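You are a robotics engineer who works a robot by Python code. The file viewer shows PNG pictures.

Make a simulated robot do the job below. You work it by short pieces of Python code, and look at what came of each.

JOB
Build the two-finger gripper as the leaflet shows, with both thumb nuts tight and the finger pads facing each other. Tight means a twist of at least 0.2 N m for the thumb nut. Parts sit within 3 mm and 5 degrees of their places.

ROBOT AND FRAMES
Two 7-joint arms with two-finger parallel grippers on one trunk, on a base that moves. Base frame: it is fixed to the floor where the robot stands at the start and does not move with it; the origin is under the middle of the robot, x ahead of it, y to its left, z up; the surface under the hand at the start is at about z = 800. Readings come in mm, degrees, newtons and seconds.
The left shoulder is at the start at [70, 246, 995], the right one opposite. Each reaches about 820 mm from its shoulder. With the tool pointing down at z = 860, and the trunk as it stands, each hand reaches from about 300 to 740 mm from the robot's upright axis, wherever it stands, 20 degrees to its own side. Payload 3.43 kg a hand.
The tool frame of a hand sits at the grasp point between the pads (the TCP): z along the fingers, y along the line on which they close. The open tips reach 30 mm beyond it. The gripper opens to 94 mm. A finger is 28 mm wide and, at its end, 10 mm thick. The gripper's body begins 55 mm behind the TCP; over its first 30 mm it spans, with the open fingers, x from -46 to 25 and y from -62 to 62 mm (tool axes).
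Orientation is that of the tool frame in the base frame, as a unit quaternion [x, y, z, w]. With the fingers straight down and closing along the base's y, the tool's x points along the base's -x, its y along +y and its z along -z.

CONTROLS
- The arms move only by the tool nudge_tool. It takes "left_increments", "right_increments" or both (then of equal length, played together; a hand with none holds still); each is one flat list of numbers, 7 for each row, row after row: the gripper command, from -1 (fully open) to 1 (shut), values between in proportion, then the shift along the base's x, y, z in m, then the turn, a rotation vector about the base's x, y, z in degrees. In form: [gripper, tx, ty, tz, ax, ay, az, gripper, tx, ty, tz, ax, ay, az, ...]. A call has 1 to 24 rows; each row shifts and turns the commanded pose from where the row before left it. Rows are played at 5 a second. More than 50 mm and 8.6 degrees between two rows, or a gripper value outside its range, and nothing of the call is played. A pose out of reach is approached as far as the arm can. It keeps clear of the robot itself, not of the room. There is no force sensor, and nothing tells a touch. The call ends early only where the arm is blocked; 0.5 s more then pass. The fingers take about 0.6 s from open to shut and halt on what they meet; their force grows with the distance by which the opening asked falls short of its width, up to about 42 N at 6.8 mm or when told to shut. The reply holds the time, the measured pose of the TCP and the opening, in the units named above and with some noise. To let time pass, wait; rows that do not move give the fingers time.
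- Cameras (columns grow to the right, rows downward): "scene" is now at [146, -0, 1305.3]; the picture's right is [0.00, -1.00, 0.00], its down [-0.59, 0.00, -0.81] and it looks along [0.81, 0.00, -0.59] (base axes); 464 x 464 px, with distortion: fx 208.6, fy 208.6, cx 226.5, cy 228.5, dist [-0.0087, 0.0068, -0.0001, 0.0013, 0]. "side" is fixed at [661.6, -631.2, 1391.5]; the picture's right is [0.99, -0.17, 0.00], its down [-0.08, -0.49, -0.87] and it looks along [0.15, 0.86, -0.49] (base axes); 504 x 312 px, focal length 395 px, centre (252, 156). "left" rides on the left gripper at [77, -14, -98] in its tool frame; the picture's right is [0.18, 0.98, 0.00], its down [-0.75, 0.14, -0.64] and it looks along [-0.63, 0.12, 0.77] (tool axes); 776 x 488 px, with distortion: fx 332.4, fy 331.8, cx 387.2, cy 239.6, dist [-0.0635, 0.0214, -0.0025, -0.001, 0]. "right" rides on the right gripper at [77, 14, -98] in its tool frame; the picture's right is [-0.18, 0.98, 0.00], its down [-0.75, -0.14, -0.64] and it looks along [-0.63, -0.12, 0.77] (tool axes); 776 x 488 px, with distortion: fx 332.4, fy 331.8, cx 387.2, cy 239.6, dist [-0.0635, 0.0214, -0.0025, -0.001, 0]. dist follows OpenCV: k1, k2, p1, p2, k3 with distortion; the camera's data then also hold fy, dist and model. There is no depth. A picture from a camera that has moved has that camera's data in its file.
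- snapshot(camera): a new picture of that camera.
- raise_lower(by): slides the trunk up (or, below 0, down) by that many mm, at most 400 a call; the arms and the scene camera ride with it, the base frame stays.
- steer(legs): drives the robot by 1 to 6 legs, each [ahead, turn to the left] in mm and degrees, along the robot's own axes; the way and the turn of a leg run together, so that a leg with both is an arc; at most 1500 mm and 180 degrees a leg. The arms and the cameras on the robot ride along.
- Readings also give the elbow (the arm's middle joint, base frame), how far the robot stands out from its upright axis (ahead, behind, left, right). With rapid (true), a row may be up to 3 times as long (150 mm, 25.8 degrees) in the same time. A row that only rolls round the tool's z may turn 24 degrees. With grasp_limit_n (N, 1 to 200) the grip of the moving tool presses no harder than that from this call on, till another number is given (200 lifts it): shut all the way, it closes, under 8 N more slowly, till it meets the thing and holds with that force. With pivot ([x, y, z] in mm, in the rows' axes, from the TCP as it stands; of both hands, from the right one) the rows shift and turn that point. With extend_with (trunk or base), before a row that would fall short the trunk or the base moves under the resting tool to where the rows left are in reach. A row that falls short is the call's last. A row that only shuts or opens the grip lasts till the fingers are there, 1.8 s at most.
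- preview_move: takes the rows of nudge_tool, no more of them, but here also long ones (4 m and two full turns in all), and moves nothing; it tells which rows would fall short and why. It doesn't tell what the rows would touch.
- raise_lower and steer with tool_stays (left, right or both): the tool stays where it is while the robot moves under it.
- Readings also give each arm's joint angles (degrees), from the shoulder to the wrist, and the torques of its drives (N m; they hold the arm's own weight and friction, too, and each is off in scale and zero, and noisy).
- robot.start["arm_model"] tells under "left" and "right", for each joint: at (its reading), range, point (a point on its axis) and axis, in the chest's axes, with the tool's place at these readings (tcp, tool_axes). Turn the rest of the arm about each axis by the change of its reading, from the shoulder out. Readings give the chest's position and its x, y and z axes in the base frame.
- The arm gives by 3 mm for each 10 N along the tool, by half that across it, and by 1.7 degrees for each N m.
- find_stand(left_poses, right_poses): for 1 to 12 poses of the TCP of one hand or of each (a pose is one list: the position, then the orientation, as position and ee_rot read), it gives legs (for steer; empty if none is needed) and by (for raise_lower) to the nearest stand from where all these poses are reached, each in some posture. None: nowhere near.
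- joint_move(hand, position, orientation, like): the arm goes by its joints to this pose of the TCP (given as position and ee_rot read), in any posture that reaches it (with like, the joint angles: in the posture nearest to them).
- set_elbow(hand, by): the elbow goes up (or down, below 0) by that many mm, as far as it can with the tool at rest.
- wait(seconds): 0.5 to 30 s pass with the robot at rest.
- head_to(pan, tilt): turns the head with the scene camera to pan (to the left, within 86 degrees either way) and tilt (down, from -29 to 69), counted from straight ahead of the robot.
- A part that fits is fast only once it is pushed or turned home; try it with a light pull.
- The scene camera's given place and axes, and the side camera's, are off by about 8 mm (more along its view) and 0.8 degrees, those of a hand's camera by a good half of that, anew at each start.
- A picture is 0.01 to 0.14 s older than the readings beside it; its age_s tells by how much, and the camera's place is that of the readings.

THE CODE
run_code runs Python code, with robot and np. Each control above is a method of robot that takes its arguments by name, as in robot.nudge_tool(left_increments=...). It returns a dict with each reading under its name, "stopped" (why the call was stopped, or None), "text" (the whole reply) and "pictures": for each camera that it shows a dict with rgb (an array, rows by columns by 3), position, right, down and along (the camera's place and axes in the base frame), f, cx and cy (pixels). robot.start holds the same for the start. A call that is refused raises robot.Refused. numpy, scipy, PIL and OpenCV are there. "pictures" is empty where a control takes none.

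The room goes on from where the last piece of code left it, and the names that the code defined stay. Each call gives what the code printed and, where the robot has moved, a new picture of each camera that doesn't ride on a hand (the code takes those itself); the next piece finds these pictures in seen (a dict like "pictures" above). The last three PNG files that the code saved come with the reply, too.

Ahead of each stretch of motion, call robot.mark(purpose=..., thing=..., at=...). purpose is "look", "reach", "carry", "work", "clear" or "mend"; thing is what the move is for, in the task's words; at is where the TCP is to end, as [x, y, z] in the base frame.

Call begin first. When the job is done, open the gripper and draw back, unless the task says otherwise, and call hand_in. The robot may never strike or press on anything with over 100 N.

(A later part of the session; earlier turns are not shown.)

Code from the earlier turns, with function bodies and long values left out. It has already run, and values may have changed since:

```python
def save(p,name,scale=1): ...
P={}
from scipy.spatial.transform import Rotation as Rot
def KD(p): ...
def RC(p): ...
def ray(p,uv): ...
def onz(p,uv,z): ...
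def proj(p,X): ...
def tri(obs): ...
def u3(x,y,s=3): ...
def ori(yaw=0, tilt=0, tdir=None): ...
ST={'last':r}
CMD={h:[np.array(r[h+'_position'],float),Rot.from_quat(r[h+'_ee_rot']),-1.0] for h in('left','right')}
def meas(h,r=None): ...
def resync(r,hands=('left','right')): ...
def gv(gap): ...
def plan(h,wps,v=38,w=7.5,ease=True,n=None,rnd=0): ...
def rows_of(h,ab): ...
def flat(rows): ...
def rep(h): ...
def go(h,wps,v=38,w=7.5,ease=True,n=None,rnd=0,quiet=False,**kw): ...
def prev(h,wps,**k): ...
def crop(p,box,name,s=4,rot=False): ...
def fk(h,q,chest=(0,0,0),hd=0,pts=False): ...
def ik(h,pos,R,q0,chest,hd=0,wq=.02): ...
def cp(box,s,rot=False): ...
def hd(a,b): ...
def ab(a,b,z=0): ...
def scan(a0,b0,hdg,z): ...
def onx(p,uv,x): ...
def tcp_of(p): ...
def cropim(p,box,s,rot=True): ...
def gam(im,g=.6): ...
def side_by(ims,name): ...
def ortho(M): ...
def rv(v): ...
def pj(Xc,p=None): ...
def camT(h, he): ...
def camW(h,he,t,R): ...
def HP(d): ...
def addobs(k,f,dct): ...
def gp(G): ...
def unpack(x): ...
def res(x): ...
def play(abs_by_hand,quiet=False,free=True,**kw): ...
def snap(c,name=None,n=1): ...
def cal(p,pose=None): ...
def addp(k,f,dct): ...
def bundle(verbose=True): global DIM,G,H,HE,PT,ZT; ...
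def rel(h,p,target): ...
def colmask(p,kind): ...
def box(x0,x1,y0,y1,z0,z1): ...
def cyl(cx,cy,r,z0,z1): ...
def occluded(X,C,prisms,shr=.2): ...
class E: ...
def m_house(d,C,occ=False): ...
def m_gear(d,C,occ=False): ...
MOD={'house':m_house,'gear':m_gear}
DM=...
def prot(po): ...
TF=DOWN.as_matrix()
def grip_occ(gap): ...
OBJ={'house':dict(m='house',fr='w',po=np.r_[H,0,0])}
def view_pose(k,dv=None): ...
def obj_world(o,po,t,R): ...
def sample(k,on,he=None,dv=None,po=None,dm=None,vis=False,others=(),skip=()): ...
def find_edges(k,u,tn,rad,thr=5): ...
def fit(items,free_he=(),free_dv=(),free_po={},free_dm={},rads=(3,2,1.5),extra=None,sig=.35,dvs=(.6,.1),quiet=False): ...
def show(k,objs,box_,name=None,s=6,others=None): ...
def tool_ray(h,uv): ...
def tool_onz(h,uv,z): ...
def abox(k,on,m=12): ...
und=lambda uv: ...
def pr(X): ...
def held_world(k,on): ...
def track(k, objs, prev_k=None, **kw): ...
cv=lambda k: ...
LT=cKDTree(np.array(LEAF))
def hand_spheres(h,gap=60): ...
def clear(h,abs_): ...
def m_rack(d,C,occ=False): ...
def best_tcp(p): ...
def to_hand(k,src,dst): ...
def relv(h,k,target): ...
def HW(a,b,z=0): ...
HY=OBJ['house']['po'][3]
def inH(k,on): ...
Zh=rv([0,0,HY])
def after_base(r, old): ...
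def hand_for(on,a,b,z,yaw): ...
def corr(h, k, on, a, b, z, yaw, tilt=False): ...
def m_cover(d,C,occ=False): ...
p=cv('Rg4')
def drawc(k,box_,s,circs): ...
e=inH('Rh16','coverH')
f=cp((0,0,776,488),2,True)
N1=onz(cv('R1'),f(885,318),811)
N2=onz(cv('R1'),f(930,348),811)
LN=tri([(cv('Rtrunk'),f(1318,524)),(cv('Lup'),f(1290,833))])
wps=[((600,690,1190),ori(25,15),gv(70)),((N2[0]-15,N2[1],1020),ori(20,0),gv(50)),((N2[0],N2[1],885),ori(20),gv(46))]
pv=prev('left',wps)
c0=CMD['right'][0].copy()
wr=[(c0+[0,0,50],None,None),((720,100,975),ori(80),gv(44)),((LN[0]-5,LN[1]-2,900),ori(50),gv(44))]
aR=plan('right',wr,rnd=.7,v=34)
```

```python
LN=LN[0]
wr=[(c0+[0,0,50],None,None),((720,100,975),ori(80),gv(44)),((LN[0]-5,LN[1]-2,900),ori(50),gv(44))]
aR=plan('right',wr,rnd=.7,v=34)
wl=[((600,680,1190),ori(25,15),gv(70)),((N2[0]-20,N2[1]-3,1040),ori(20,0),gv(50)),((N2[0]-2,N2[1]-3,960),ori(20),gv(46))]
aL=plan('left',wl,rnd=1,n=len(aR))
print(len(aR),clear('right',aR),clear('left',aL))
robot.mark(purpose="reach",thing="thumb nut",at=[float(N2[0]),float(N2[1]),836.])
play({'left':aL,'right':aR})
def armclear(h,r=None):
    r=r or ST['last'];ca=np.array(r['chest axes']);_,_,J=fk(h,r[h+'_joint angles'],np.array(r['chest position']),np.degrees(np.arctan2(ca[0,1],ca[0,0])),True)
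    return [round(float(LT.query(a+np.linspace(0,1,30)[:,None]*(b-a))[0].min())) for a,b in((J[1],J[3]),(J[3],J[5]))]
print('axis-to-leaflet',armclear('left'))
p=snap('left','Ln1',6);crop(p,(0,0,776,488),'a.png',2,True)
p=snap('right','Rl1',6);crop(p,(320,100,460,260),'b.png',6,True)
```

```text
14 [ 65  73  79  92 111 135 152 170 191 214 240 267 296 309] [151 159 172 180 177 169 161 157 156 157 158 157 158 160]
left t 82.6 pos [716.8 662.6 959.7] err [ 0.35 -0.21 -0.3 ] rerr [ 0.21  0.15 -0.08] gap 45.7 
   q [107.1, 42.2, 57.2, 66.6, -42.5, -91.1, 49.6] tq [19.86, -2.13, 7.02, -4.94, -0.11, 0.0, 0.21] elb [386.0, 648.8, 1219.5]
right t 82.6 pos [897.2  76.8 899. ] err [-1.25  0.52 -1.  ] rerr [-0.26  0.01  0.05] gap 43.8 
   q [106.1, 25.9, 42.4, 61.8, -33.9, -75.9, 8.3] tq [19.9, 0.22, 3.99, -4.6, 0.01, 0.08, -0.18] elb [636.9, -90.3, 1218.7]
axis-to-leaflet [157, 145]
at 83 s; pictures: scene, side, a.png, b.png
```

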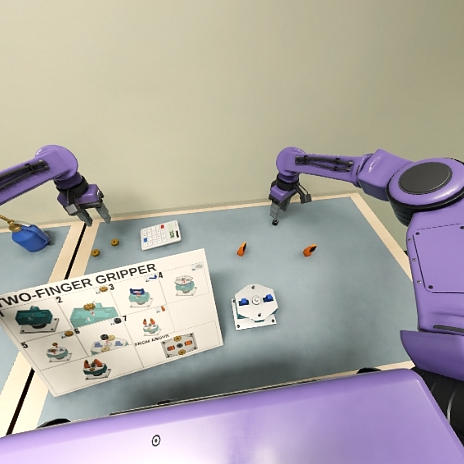

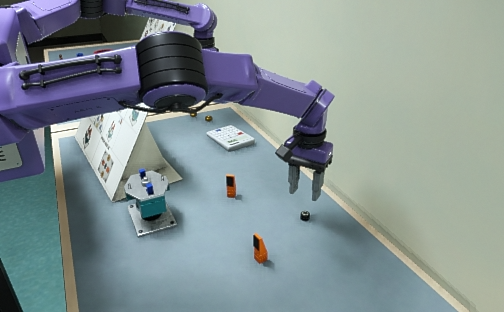

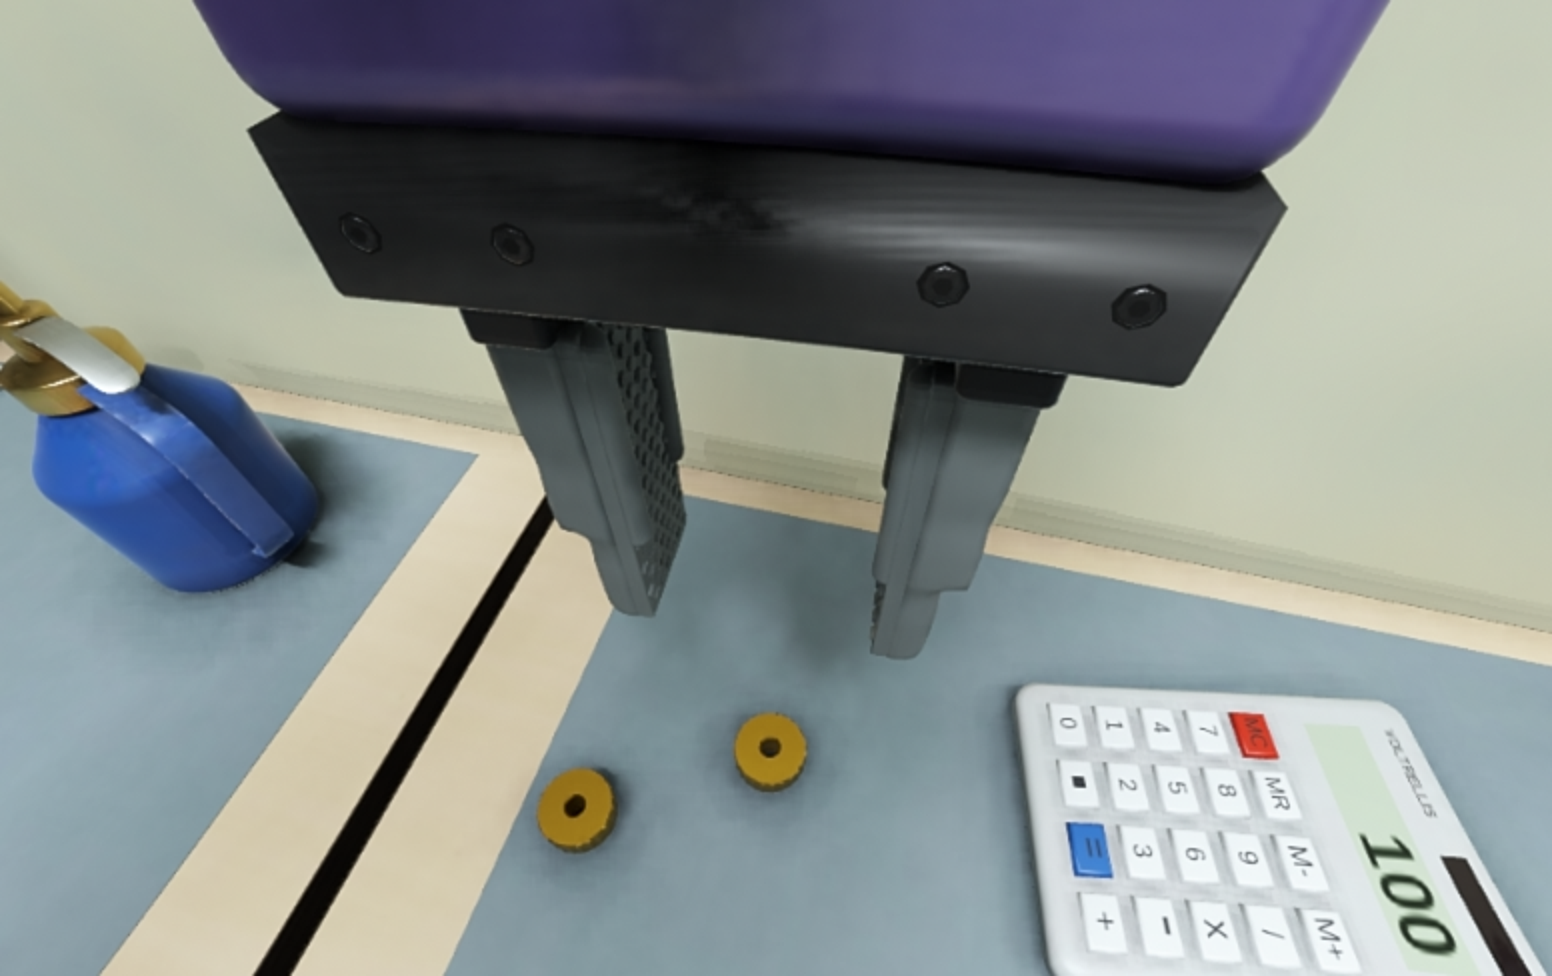

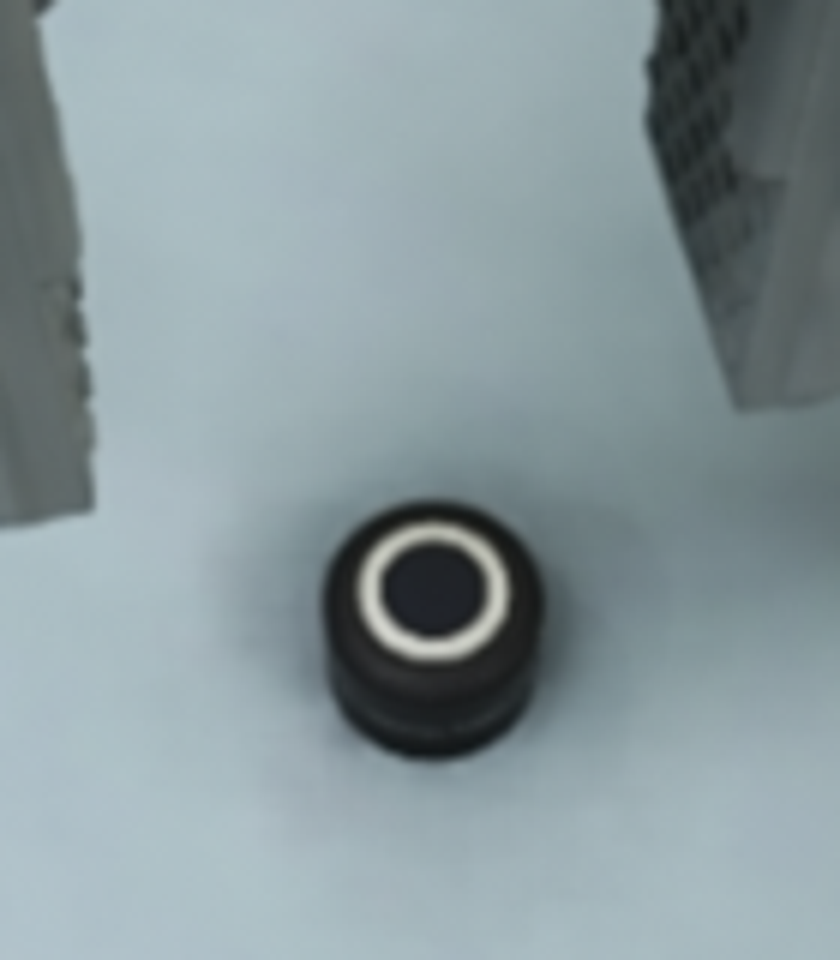

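```python
side_by([cropim(P['Ln1'],(365,85,415,140),12),cropim(P['Ln1'],(460,55,515,110),12)],'a.png')
side_by([cropim(P['Rg4'],(685,450,760,485),12),cropim(P['SD'],(180,103,222,128),12,False)],'b.png')
f=cp((0,0,776,488),2,True);f2=cp((295,300,350,340),12,True)
print(tri([(cv('Ln1'),f(770,747.5)),(cv('R1'),f2(468,307))]),tri([(cv('Ln1'),f(575,805)),(cv('R1'),f2(200,124))]))
```

```text
(array([718.08, 665.84, 812.73]), array([0.39, 0.39])) (array([665.53, 714.79, 811.99]), array([0.51, 0.51]))
at 83 s; pictures: a.png, b.png
```

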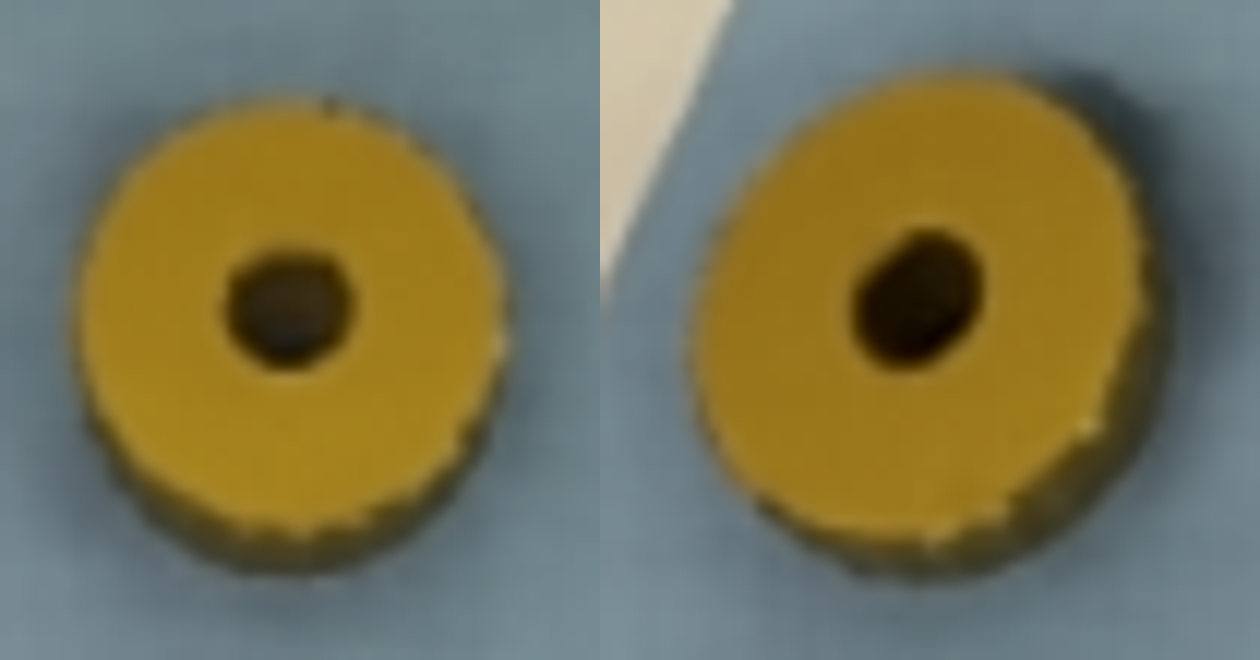

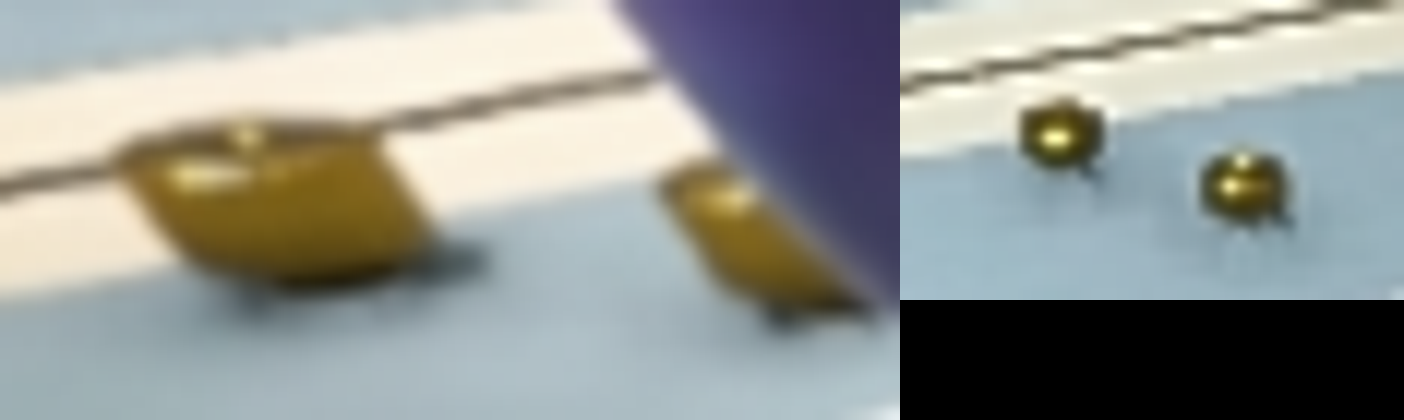

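```python
def m_nut(d,C,occ=False):
    if occ: return [cyl(0,0,d['r']+.1,0,d['h'])]
    e=E(C);e.circ(0,0,d['h'],d['r'],36,'top');e.circ(0,0,d['h'],d['rh'],18,'hole');e.circ(0,0,0,d['r'],13,'bot',1);e.sil(0,0,d['r'],0,d['h'],3,'sil');return e
MOD['nut']=m_nut;DM['nut']=dict(r=12.5,h=12.,rh=3.7)
OBJ['n2']=dict(m='nut',fr='w',po=np.array([718.1,665.8,800.1,0,0,0]));OBJ['n1']=dict(m='nut',fr='w',po=np.array([665.5,714.8,800.1,0,0,0]))
fit([('Ln1','n1'),('Ln1','n2')],free_po={'n1':[3,3,0,0,0,0],'n2':[3,3,0,0,0,0]},free_dm={'nut':['r','rh']},rads=(3,2,1.3))
po=OBJ['n2']['po']
r=robot.set_elbow(hand='left',by=50);ST['last']=r;print(r['stopped']);rep('left');print(armclear('left'))
tg=relv('left','Ln1',(po[0],po[1],868))
go('left',[(tg,None,None)],v=24);print(armclear('left'))
snap('left','Ln2',6)
fit([('Ln2','n2'),('Ln2','n1'),('Ln1','n2'),('Ln1','n1')],free_dv=['Ln1','Ln2'],free_po={'n1':[3,3,0,0,0,0],'n2':[3,3,0,0,0,0]},free_dm={'nut':['r','rh','h']},rads=(4,2,1.3))
show('Ln2',['n1','n2'],(330,50,590,240),'a.png',5)
```

```text
Ln1 n1 73 med|e| 0.14 dv None
Ln1 n2 73 med|e| 0.17 dv None
n1 [665.8  714.91 800.1    0.     0.     0.  ]
n2 [718.82 666.18 800.1    0.     0.     0.  ]
nut {'r': 12.97, 'h': 12.0, 'rh': 3.76}
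None
left t 83.8 pos [716.7 662.3 959.9] err [ 0.25 -0.51 -0.1 ] rerr [ 0.21  0.15 -0.08] gap 45.7 
   q [118.4, 33.2, 32.5, 66.7, -26.6, -78.9, 39.0] tq [19.93, -3.76, 5.01, -7.2, -0.05, 0.03, 0.11] elb [403.4, 621.2, 1262.0]
[195, 178]
left t 85.2 pos [718.3 665.7 867.8] err [-0.   -0.9  -0.25] rerr [-0.09 -0.13 -0.08] gap 45.7 
   q [106.9, 30.7, 31.7, 61.2, -28.8, -68.3, 33.2] tq [19.85, -1.85, 4.77, -6.51, -0.21, 0.09, 0.24] elb [425.7, 618.5, 1217.0]
[151, 131]
Ln2 n2 73 med|e| 0.22 dv [ 0.    0.63 -0.3  -0.01 -0.04 -0.05]
Ln2 n1 73 med|e| 0.21 dv [ 0.    0.63 -0.3  -0.01 -0.04 -0.05]
Ln1 n2 73 med|e| 0.17 dv [-0.02 -0.59  0.2  -0.07 -0.05  0.05]
Ln1 n1 73 med|e| 0.15 dv [-0.02 -0.59  0.2  -0.07 -0.05  0.05]
n1 [665.85 714.53 800.1    0.     0.     0.  ]
n2 [719.32 665.68 800.1    0.     0.     0.  ]
nut {'r': 13.18, 'h': 10.7, 'rh': 3.79}
at 85 s; pictures: scene, side, a.png
```

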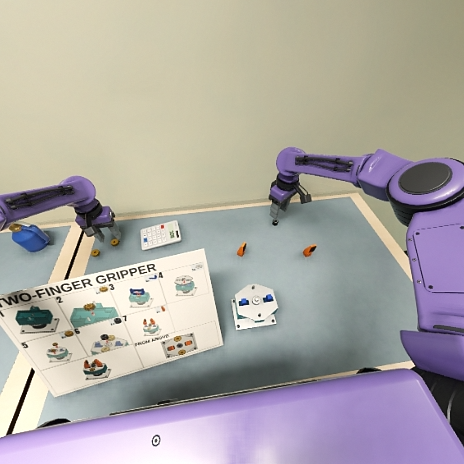

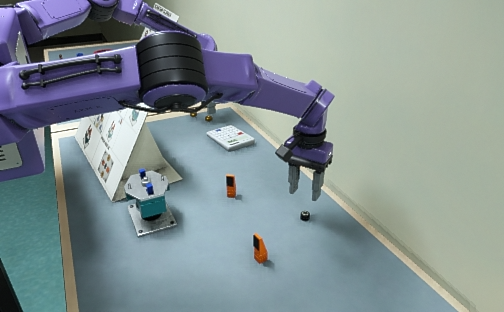

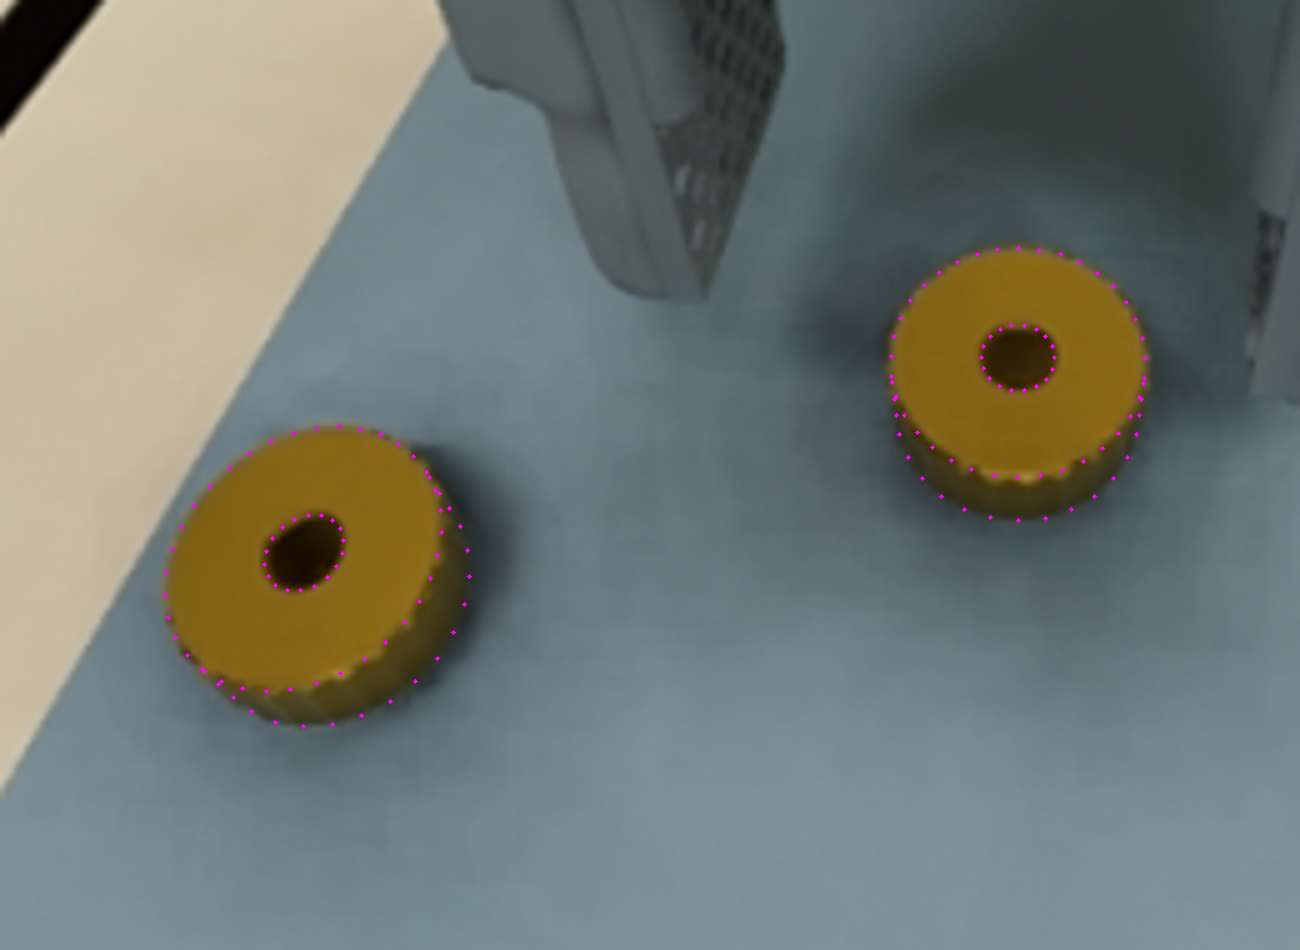

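```python
po=OBJ['n2']['po'];tg=relv('left','Ln2',(po[0],po[1],834.0))
go('left',[(tg,None,None)],v=10);print(armclear('left'))
snap('left','Ln3',5);fit([('Ln3','n2'),('Ln3','n1')],free_dv=['Ln3'],dvs=(1.2,.12),rads=(4,2,1.3));print(to_hand('Ln3','n2','nH'))
ims=[show('Ln3',['n2'],(300,130,480,280),None,4)]
if np.hypot(*OBJ['nH']['po'][:2])<2.5 and colmask(P['Ln3'],'brass')[165:245,350:430].sum()>1500:
    go('left',[(None,None,1)],n=1)
    snap('left','Ln4',5);OBJ['nH']['po'][3]=0;fit([('Ln4','nH')],free_po={'nH':[2,2,0,0,0,0]},rads=(4,2,1.3))
    ims.append(show('Ln4',['nH'],(300,130,480,280),None,4))
side_by(ims,'a.png')
```

```text
left t 86.5 pos [719.7 664.  834.6] err [ 0.34 -1.33  0.45] rerr [-0.09 -0.13 -0.08] gap 45.7 
   q [101.7, 28.8, 31.9, 57.4, -28.7, -65.3, 31.1] tq [20.35, -1.76, 4.36, -7.06, -0.05, 0.09, 0.17] elb [437.5, 610.6, 1192.7]
[130, 112]
Ln3 n2 71 med|e| 0.2 dv [ 0.56  0.18 -1.74  0.01 -0.02  0.  ]
Ln3 n1 73 med|e| 0.32 dv [ 0.56  0.18 -1.74  0.01 -0.02  0.  ]
[ -0.69   0.86 -32.41 -19.98   0.02   0.17]
left t 87.4 pos [720.  664.1 834.3] err [ 0.64 -1.23  0.15] rerr [-0.09 -0.13 -0.08] gap 24.8 
   q [101.5, 28.8, 32.0, 57.1, -28.6, -65.4, 31.0] tq [20.42, -1.63, 4.17, -6.66, -0.04, 0.03, 0.22] elb [436.6, 611.6, 1193.4]
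Ln4 nH 48 med|e| 0.31 dv None
nH [ -0.68   0.36 -32.41   0.     0.02   0.17]
at 87 s; pictures: scene, side, a.png
```

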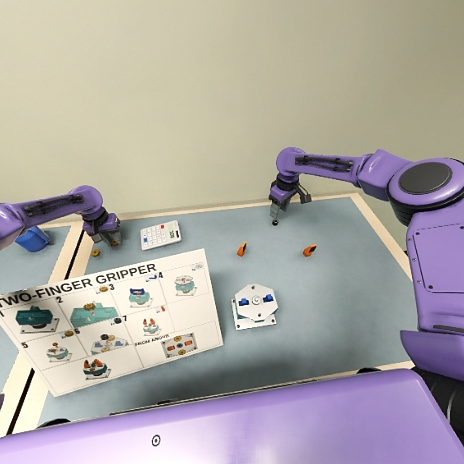

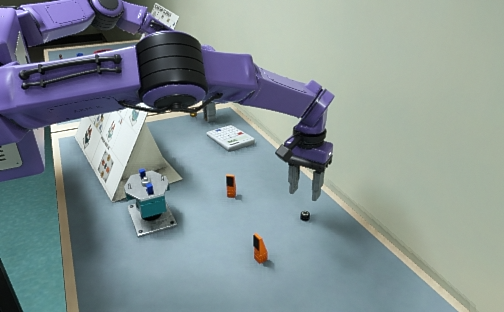

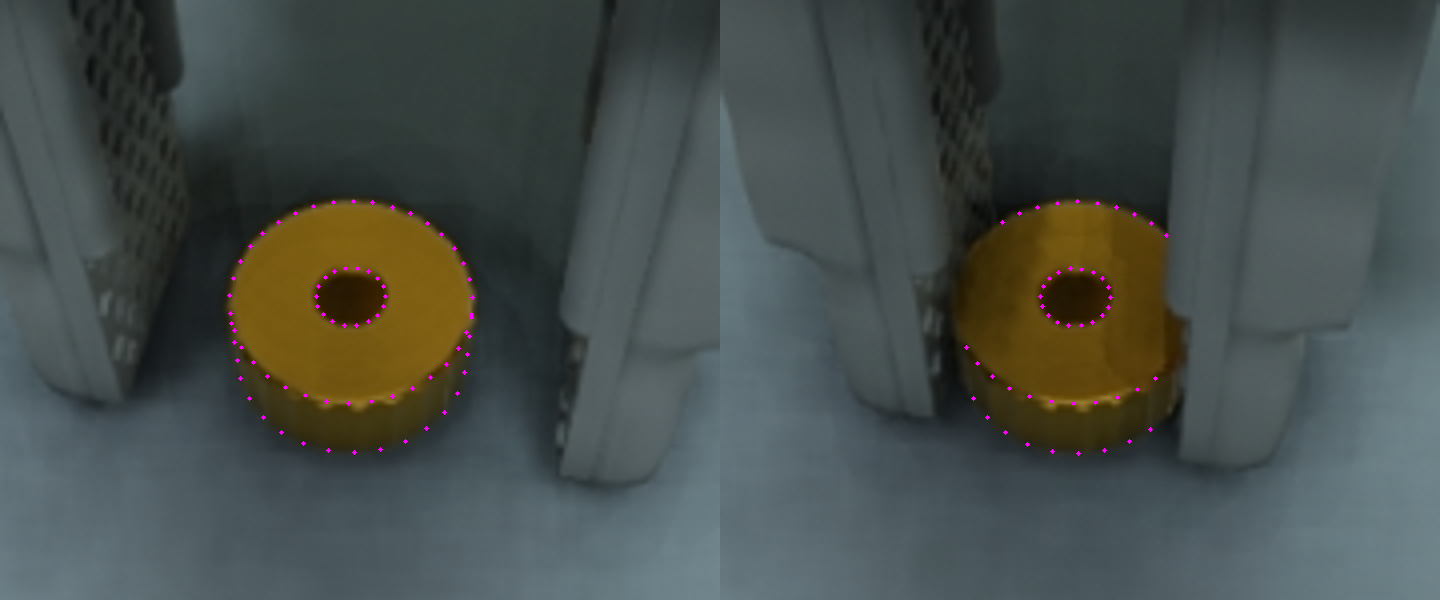

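```python
def m_nut(d,C,occ=False):
    if occ: return [cyl(0,0,d['r']+.1,d['hb'],d['h'])]
    e=E(C);e.circ(0,0,d['h'],d['r'],36,'top');e.circ(0,0,d['h'],d['rh'],18,'hole');e.circ(0,0,d['hb'],d['r'],13,'bot',1);e.sil(0,0,d['r'],d['hb'],d['h'],3,'sil');return e
MOD['nut']=m_nut;DM['nut'].update(hb=1.,h=12.)
for k in('Ln1','Ln2','Ln3'): P[k]['dv']=np.zeros(6)
fit([(k,n) for k in('Ln1','Ln2','Ln3') for n in('n1','n2')],free_dv=['Ln1','Ln2','Ln3'],free_po={'n1':[3,3,0,0,0,0],'n2':[3,3,0,0,0,0]},free_dm={'nut':['r','rh','h','hb']},rads=(3,2,1.3),dvs=(.5,.1))
print(to_hand('Ln3','n2','nH'));OBJ['nH']['po'][3:]=0;fit([('Ln4','nH')],free_po={'nH':[2,2,0,0,0,0]},rads=(4,2,1.3))
print(ST['last']['text'])
c0=CMD['left'][0].copy()
tp=HW(-36.83,0,32+33)
wps=[(c0+[0,-5,70],None,None),((735,480,1000),ori(22),None),((725,260,1010),ori(30),None),((640,135,1005),ori(40),None),(tp+[10,0,30],ori(46),None),(tp,None,None)]
print(clear('left',plan('left',wps,rnd=1.2,v=42)));pv=prev('left',wps,v=42)
```

```text
Ln1 n1 73 med|e| 0.14 dv [-0.15 -0.6   0.21 -0.08 -0.03  0.05]
Ln1 n2 73 med|e| 0.17 dv [-0.15 -0.6   0.21 -0.08 -0.03  0.05]
Ln2 n1 73 med|e| 0.23 dv [-0.16  0.54  0.3   0.01 -0.03 -0.05]
Ln2 n2 73 med|e| 0.23 dv [-0.16  0.54  0.3   0.01 -0.03 -0.05]
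Ln3 n1 73 med|e| 0.32 dv [ 0.34  0.09 -0.81  0.   -0.04 -0.01]
Ln3 n2 71 med|e| 0.16 dv [ 0.34  0.09 -0.81  0.   -0.04 -0.01]
n1 [665.55 713.84 800.1    0.     0.     0.  ]
n2 [718.66 665.31 800.1    0.     0.     0.  ]
nut {'r': 13.1, 'h': 12.4, 'rh': 3.79, 'hb': 1.78}
[ -1.2    0.76 -33.34 -19.97   0.02   0.18]
Ln4 nH 49 med|e| 0.25 dv None
nH [ -1.18   0.26 -33.34   0.     0.     0.  ]
clock: 87.4
left_position: [720.0, 664.1, 834.3]
left_ee_rot: [-0.173, 0.985, -0.001, 0.001]
left_finger_gap: 24.8
left_joint angles: [101.5, 28.8, 32.0, 57.1, -28.6, -65.4, 31.0]
left_joint torques: [20.42, -1.63, 4.17, -6.66, -0.04, 0.03, 0.22]
left_elbow: [436.6, 611.6, 1193.4]
right_position: [897.0, 76.8, 899.1]
right_ee_rot: [-0.423, 0.906, -0.002, 0.0]
right_finger_gap: 43.8
right_joint angles: [106.1, 25.9, 42.4, 61.8, -34.0, -75.8, 8.3]
right_joint torques: [19.14, -0.36, 3.99, -4.8, 0.07, 0.0, -0.18]
right_elbow: [636.9, -90.3, 1218.7]
left joints allow a turn about the tool's z of: [220.0, -170.0]
trunk travel left (down, up): [-746.0, 94.0]
robot x, y, heading: [218.1, 161.6, 15.6]
stands out: [691.0, 272.0, 447.0, 432.0]
chest position: [218.4, 161.2, 1166.4]
chest axes: [[0.963, 0.2693, -0.0001], [-0.2693, 0.963, 0.0], [0.0001, 0.0001, 1.0]]
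head pan, tilt: [-8.0, 51.9]
[176 170 156 142 130 120 110  99  85  70  60  67  80  63  55  61  70  76  83  89  85]
every row is in reach
at 87 s; pictures: scene, side
```

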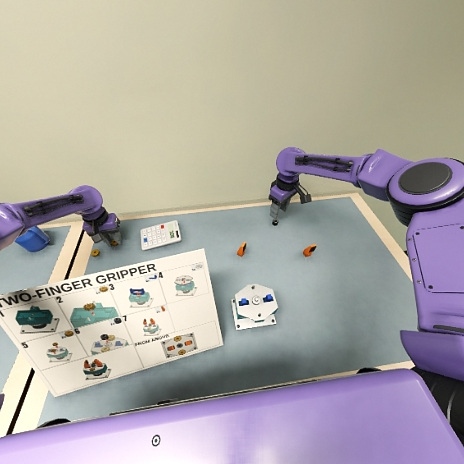

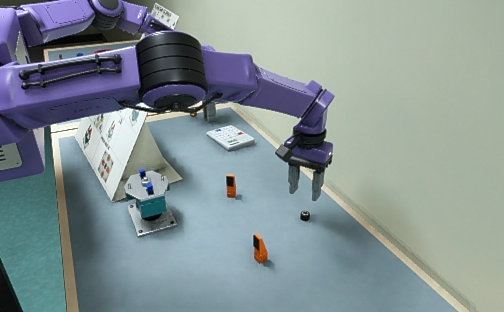

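```python
robot.mark(purpose="carry",thing="thumb nut",at=[float(x) for x in HW(-36.83,0,17+33.3)])
go('left',wps,rnd=1.2,v=42);print(armclear('left'));print([l for l in ST['last']['text'].split('\n') if 'allow' in l])
snap('left','Lh1',6)
OBJ['cover']['po']=np.r_[HW(0.3,0.4,0),HY+.2,0,0]
fit([('Lh1','house',('nH','cover','r1','r2')),('Lh1','cover',('nH','r1','r2'),('bosstop','bot','hole','spig'))],free_dv=['Lh1'],rads=(5,3,2,1.5),dvs=(1.5,.15))
fit([('Lh1','nH')],free_po={'nH':[2,2,0,0,0,0]},rads=(3,2,1.3))
print(inH('Lh1','nH'),view_pose('Lh1')[0]-CMD['left'][0])
show('Lh1',['house','cover','nH','r1','r2'],(200,20,560,310),'a.png',4)
```

```text
left t 92.2 pos [511.3 131.3 954.3] err [1.54 0.2  1.11] rerr [ 0.2  -0.17 -0.2 ] gap 24.8 
   q [138.2, -14.9, 62.1, 109.4, -29.9, -53.8, 136.8] tq [11.2, 7.3, 3.75, -6.39, -0.17, 0.12, 0.24] elb [430.6, 374.2, 1359.7]
[272, 177]
["left joints allow a turn about the tool's z of: [360.0, 0.0]"]
Lh1 house 53 med|e| 0.2 dv [ 0.06 -0.25 -0.09 -0.04 -0.04 -0.2 ]
Lh1 cover 53 med|e| 0.11 dv [ 0.06 -0.25 -0.09 -0.04 -0.04 -0.2 ]
Lh1 nH 48 med|e| 0.23 dv [ 0.06 -0.25 -0.09 -0.04 -0.04 -0.2 ]
nH [ -1.12   0.3  -33.34   0.     0.     0.  ]
[-37.06  -0.98  32.14  29.49   0.07  -0.28] [ 0.9  -0.49  0.48]
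at 92 s; pictures: scene, side, a.png
```

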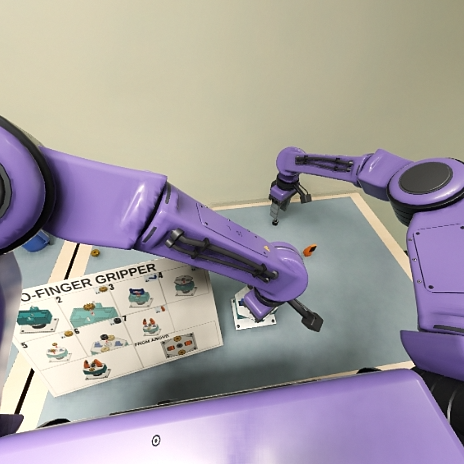

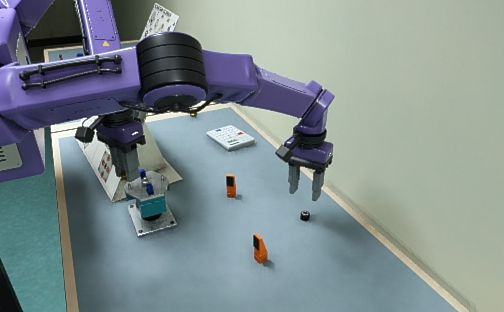

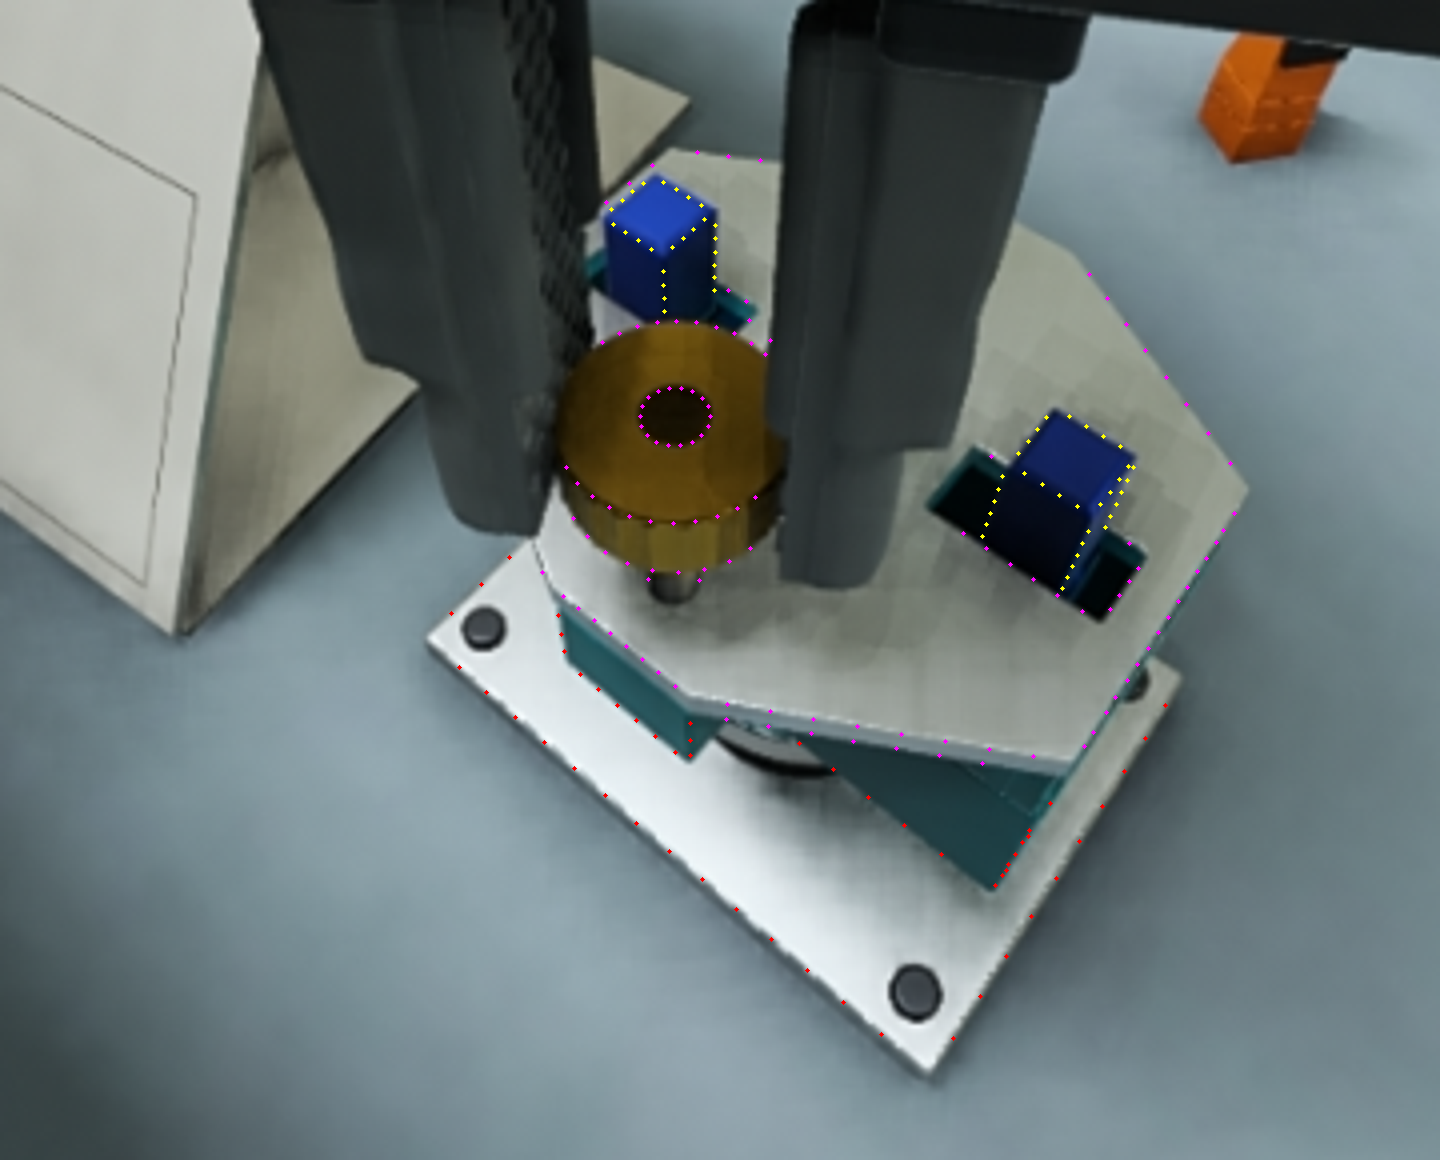

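```python
def look(k,held='nH',refit=True,loaded=False,extra=()):
    h='left' if k[0]=='L' else 'right'
    snap(h,k,5)
    if loaded: P[k]['loaded']=1
    oth=tuple(x for x in (held,) if x)+tuple(extra)
    fit([(k,'house',oth+('cover','r1','r2')),(k,'cover',oth+('r1','r2'),('bosstop','bot','hole','spig'))],free_dv=[k],rads=(5,3,1.5),dvs=(1.5,.15),quiet=True)
    if held and refit: fit([(k,held)],free_po={held:[2,2,0,0,0,0]},rads=(3,1.5),quiet=True)
    if held: print(k,'part in housing',inH(k,held),'in hand',OBJ[held]['po'][:3],'true-cmd',view_pose(k)[0]-CMD[h][0])
tp,tR=corr('left','Lh1','nH',-36.83,0,19.3,None)
go('left',[(tp,None,None)],v=5)
look('Lh2')
e=inH('Lh2','nH')
tp,tR=corr('left','Lh2','nH',-36.83,0,14.0,None);c0=CMD['left'][0].copy()
go('left',[(np.r_[tp[:2],c0[2]-.7],None,None),(tp,None,None)],v=2)
look('Lh3',loaded=True)
side_by([show(k,['house','cover','nH'],(300,120,480,280),None,4,others=['nH','cover','house']) for k in('Lh2','Lh3')],'a.png')
```

```text
left t 93.4 pos [512.2 130.  940. ] err [ 2.49 -2.1  -0.35] rerr [ 0.19 -0.17 -0.35] gap 24.8 
   q [134.8, -14.9, 61.8, 109.3, -34.4, -53.9, 139.7] tq [11.68, 7.14, 4.4, -6.26, -0.21, 0.08, 0.26] elb [439.6, 376.5, 1346.9]
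Lh2 part in housing [-37.54  -0.18  19.32  29.41   0.09  -0.3 ] in hand [ -1.13   0.32 -33.34] true-cmd [ 0.28 -0.88  0.51]
left t 94.6 pos [511.9 132.5 934.2] err [ 1.56  0.03 -0.83] rerr [ 0.2  -0.17 -0.2 ] gap 24.8 
   q [134.4, -15.5, 61.0, 109.1, -35.0, -52.9, 139.4] tq [10.99, 6.87, 4.4, -6.19, -0.15, 0.14, 0.22] elb [442.6, 377.3, 1344.4]
Lh3 part in housing [-36.26   0.18  13.23  29.47   0.07  -0.32] in hand [ -1.15   0.35 -33.34] true-cmd [ 0.81 -0.56 -0.26]
at 95 s; pictures: scene, side, a.png
```

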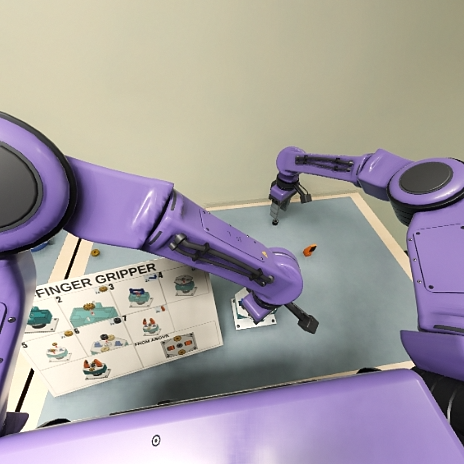

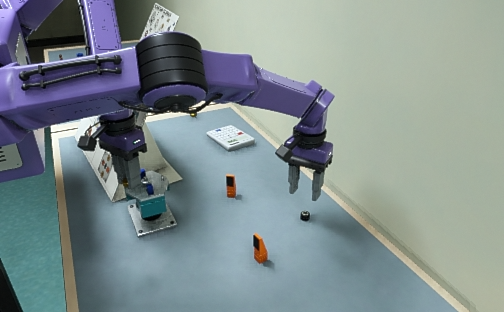

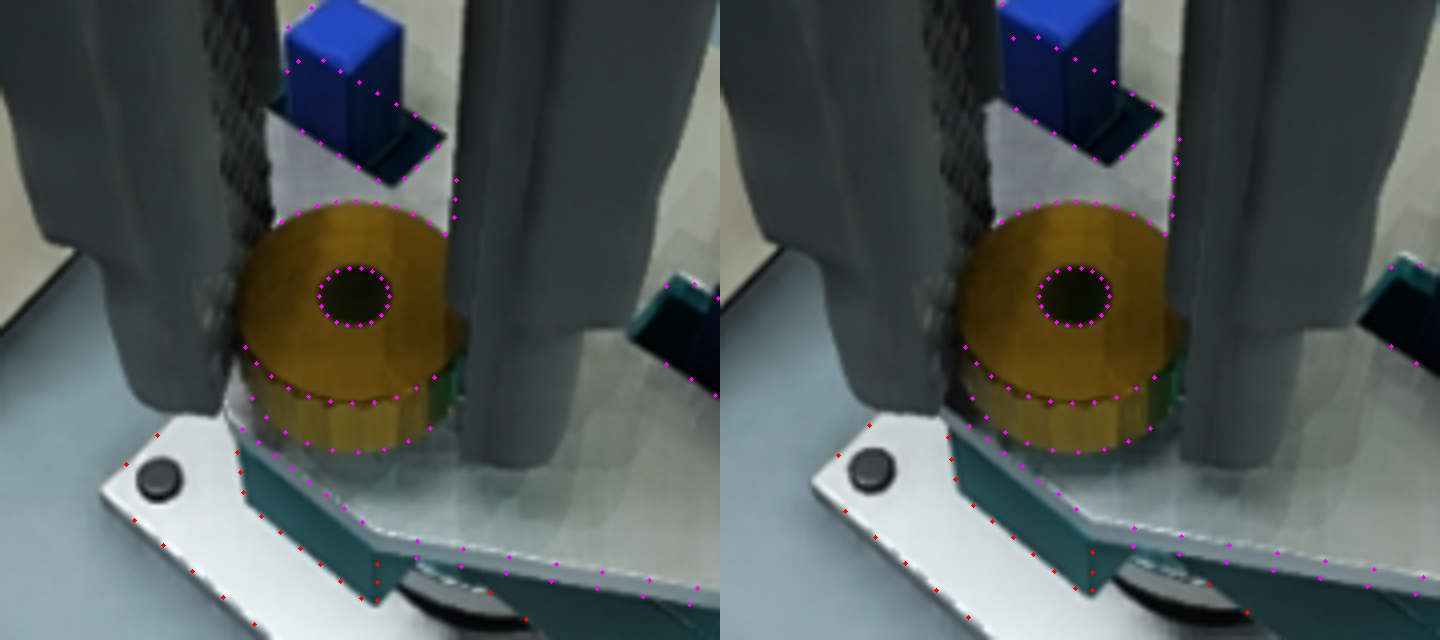

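```python
c0=CMD['left'][0].copy()
go('left',[(c0+Zh@[-.3,0,-5],None,None)],v=2.5)
look('Lh4',loaded=True)
side_by([show(k,['house','cover','nH'],(300,120,480,280),None,4,others=['nH','cover','house']) for k in('Lh3','Lh4')],'a.png')
```

```text
left t 95.5 pos [512.  132.8 931.2] err [1.95 0.41 1.17] rerr [ 0.24 -0.27 -0.2 ] gap 24.8 
   q [134.3, -16.0, 60.6, 109.1, -35.4, -52.3, 139.4] tq [10.19, 5.24, 4.81, -4.6, 0.38, 0.07, 0.14] elb [442.8, 373.0, 1345.3]
Lh4 part in housing [-36.07   0.76   9.74  29.46   0.1   -0.4 ] in hand [ -1.12   0.31 -33.34] true-cmd [1.02 0.12 1.25]
at 95 s; pictures: scene, side, a.png
```

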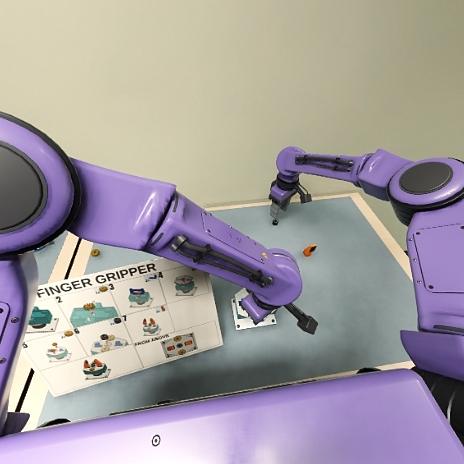

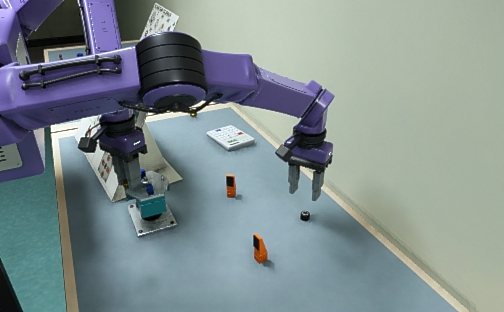

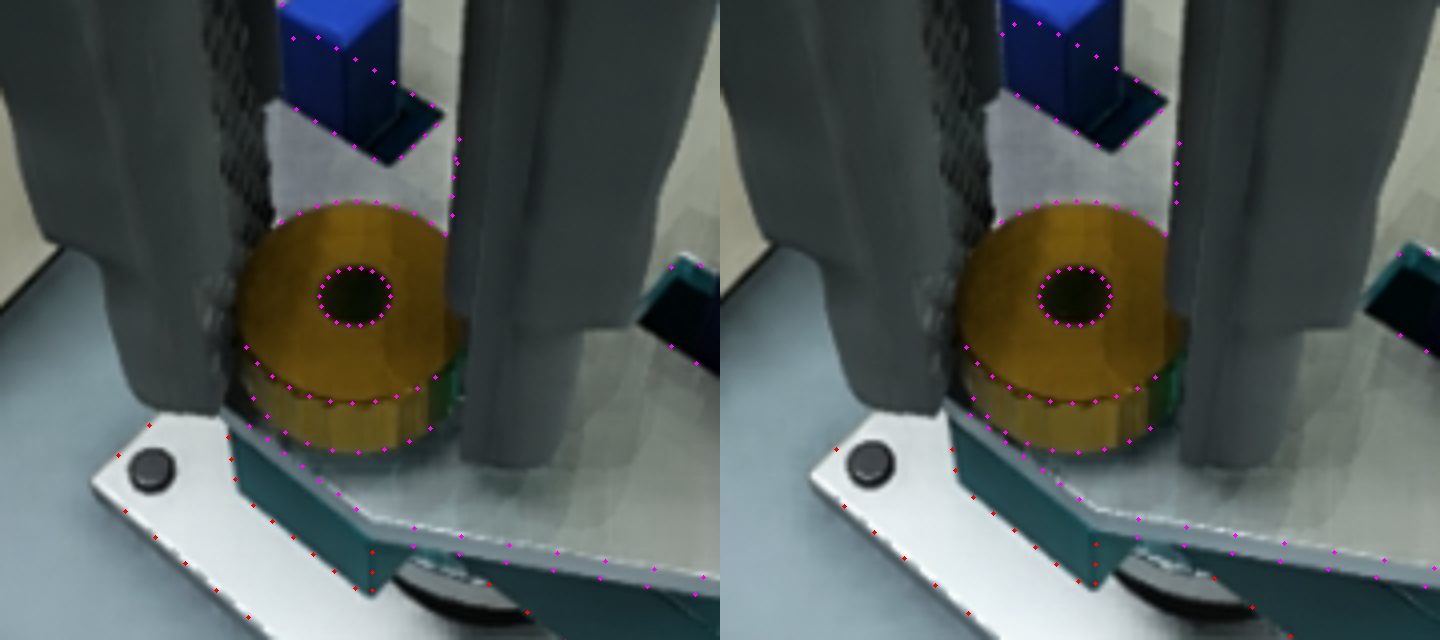

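```python
def stroke(h,piv,deg,dz=0,dxy=(0,0,0),step=22,g=None):
    # roll about the vertical through the point piv (hand frame); absolute rows
    p0,R0_,g0=CMD[h];off=R0_.as_matrix()@TF@np.r_[piv[:2],0];n=max(int(np.ceil(abs(deg)/step+.6)),1)
    wt=np.ones(n)
    if n>2: wt[0]=.7;wt[-1]=.7
    out=[];zax=-R0_.apply([0,0,1])
    for s in np.cumsum(wt)/wt.sum():
        Z=Rot.from_rotvec(zax*np.radians(deg*s))
        out.append((p0+off-Z.apply(off)+[0,0,dz*s]+np.array(dxy)*s,Z*R0_,g0 if g is None else g))
    return out
def yaw_of(h):
    M=CMD[h][1].as_matrix()@TF;return np.degrees(np.arctan2(M[1,0],M[0,0]))
robot.mark(purpose="work",thing="thumb nut",at=[float(x) for x in CMD['left'][0]])
ab_=stroke('left',OBJ['nH']['po'],-64,dz=-.3,dxy=Zh@[-.6,-.5,0]);print(len(ab_))
try: play({'left':ab_})
except robot.Refused as ex: print(ex)
look('Lh5',loaded=True)
show('Lh5',['house','cover','nH'],(240,60,540,300),'a.png',4,others=['nH','cover','house'])
```

```text
4
left t 96.8 pos [512.5 130.  930.4] err [ 2.92 -0.51  0.67] rerr [-0.28 -0.3   0.05] gap 24.8 
   q [120.0, -9.2, 66.7, 108.9, -49.0, -65.9, 89.3] tq [10.09, 2.24, 5.85, -2.52, 0.49, 0.29, 0.2] elb [478.1, 416.8, 1296.1]
Lh5 part in housing [-35.96  -0.62   9.54 -34.12  -0.21  -0.3 ] in hand [ -1.23   0.28 -33.34] true-cmd [ 2.07 -0.34  1.35]
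at 97 s; pictures: scene, side, a.png
```

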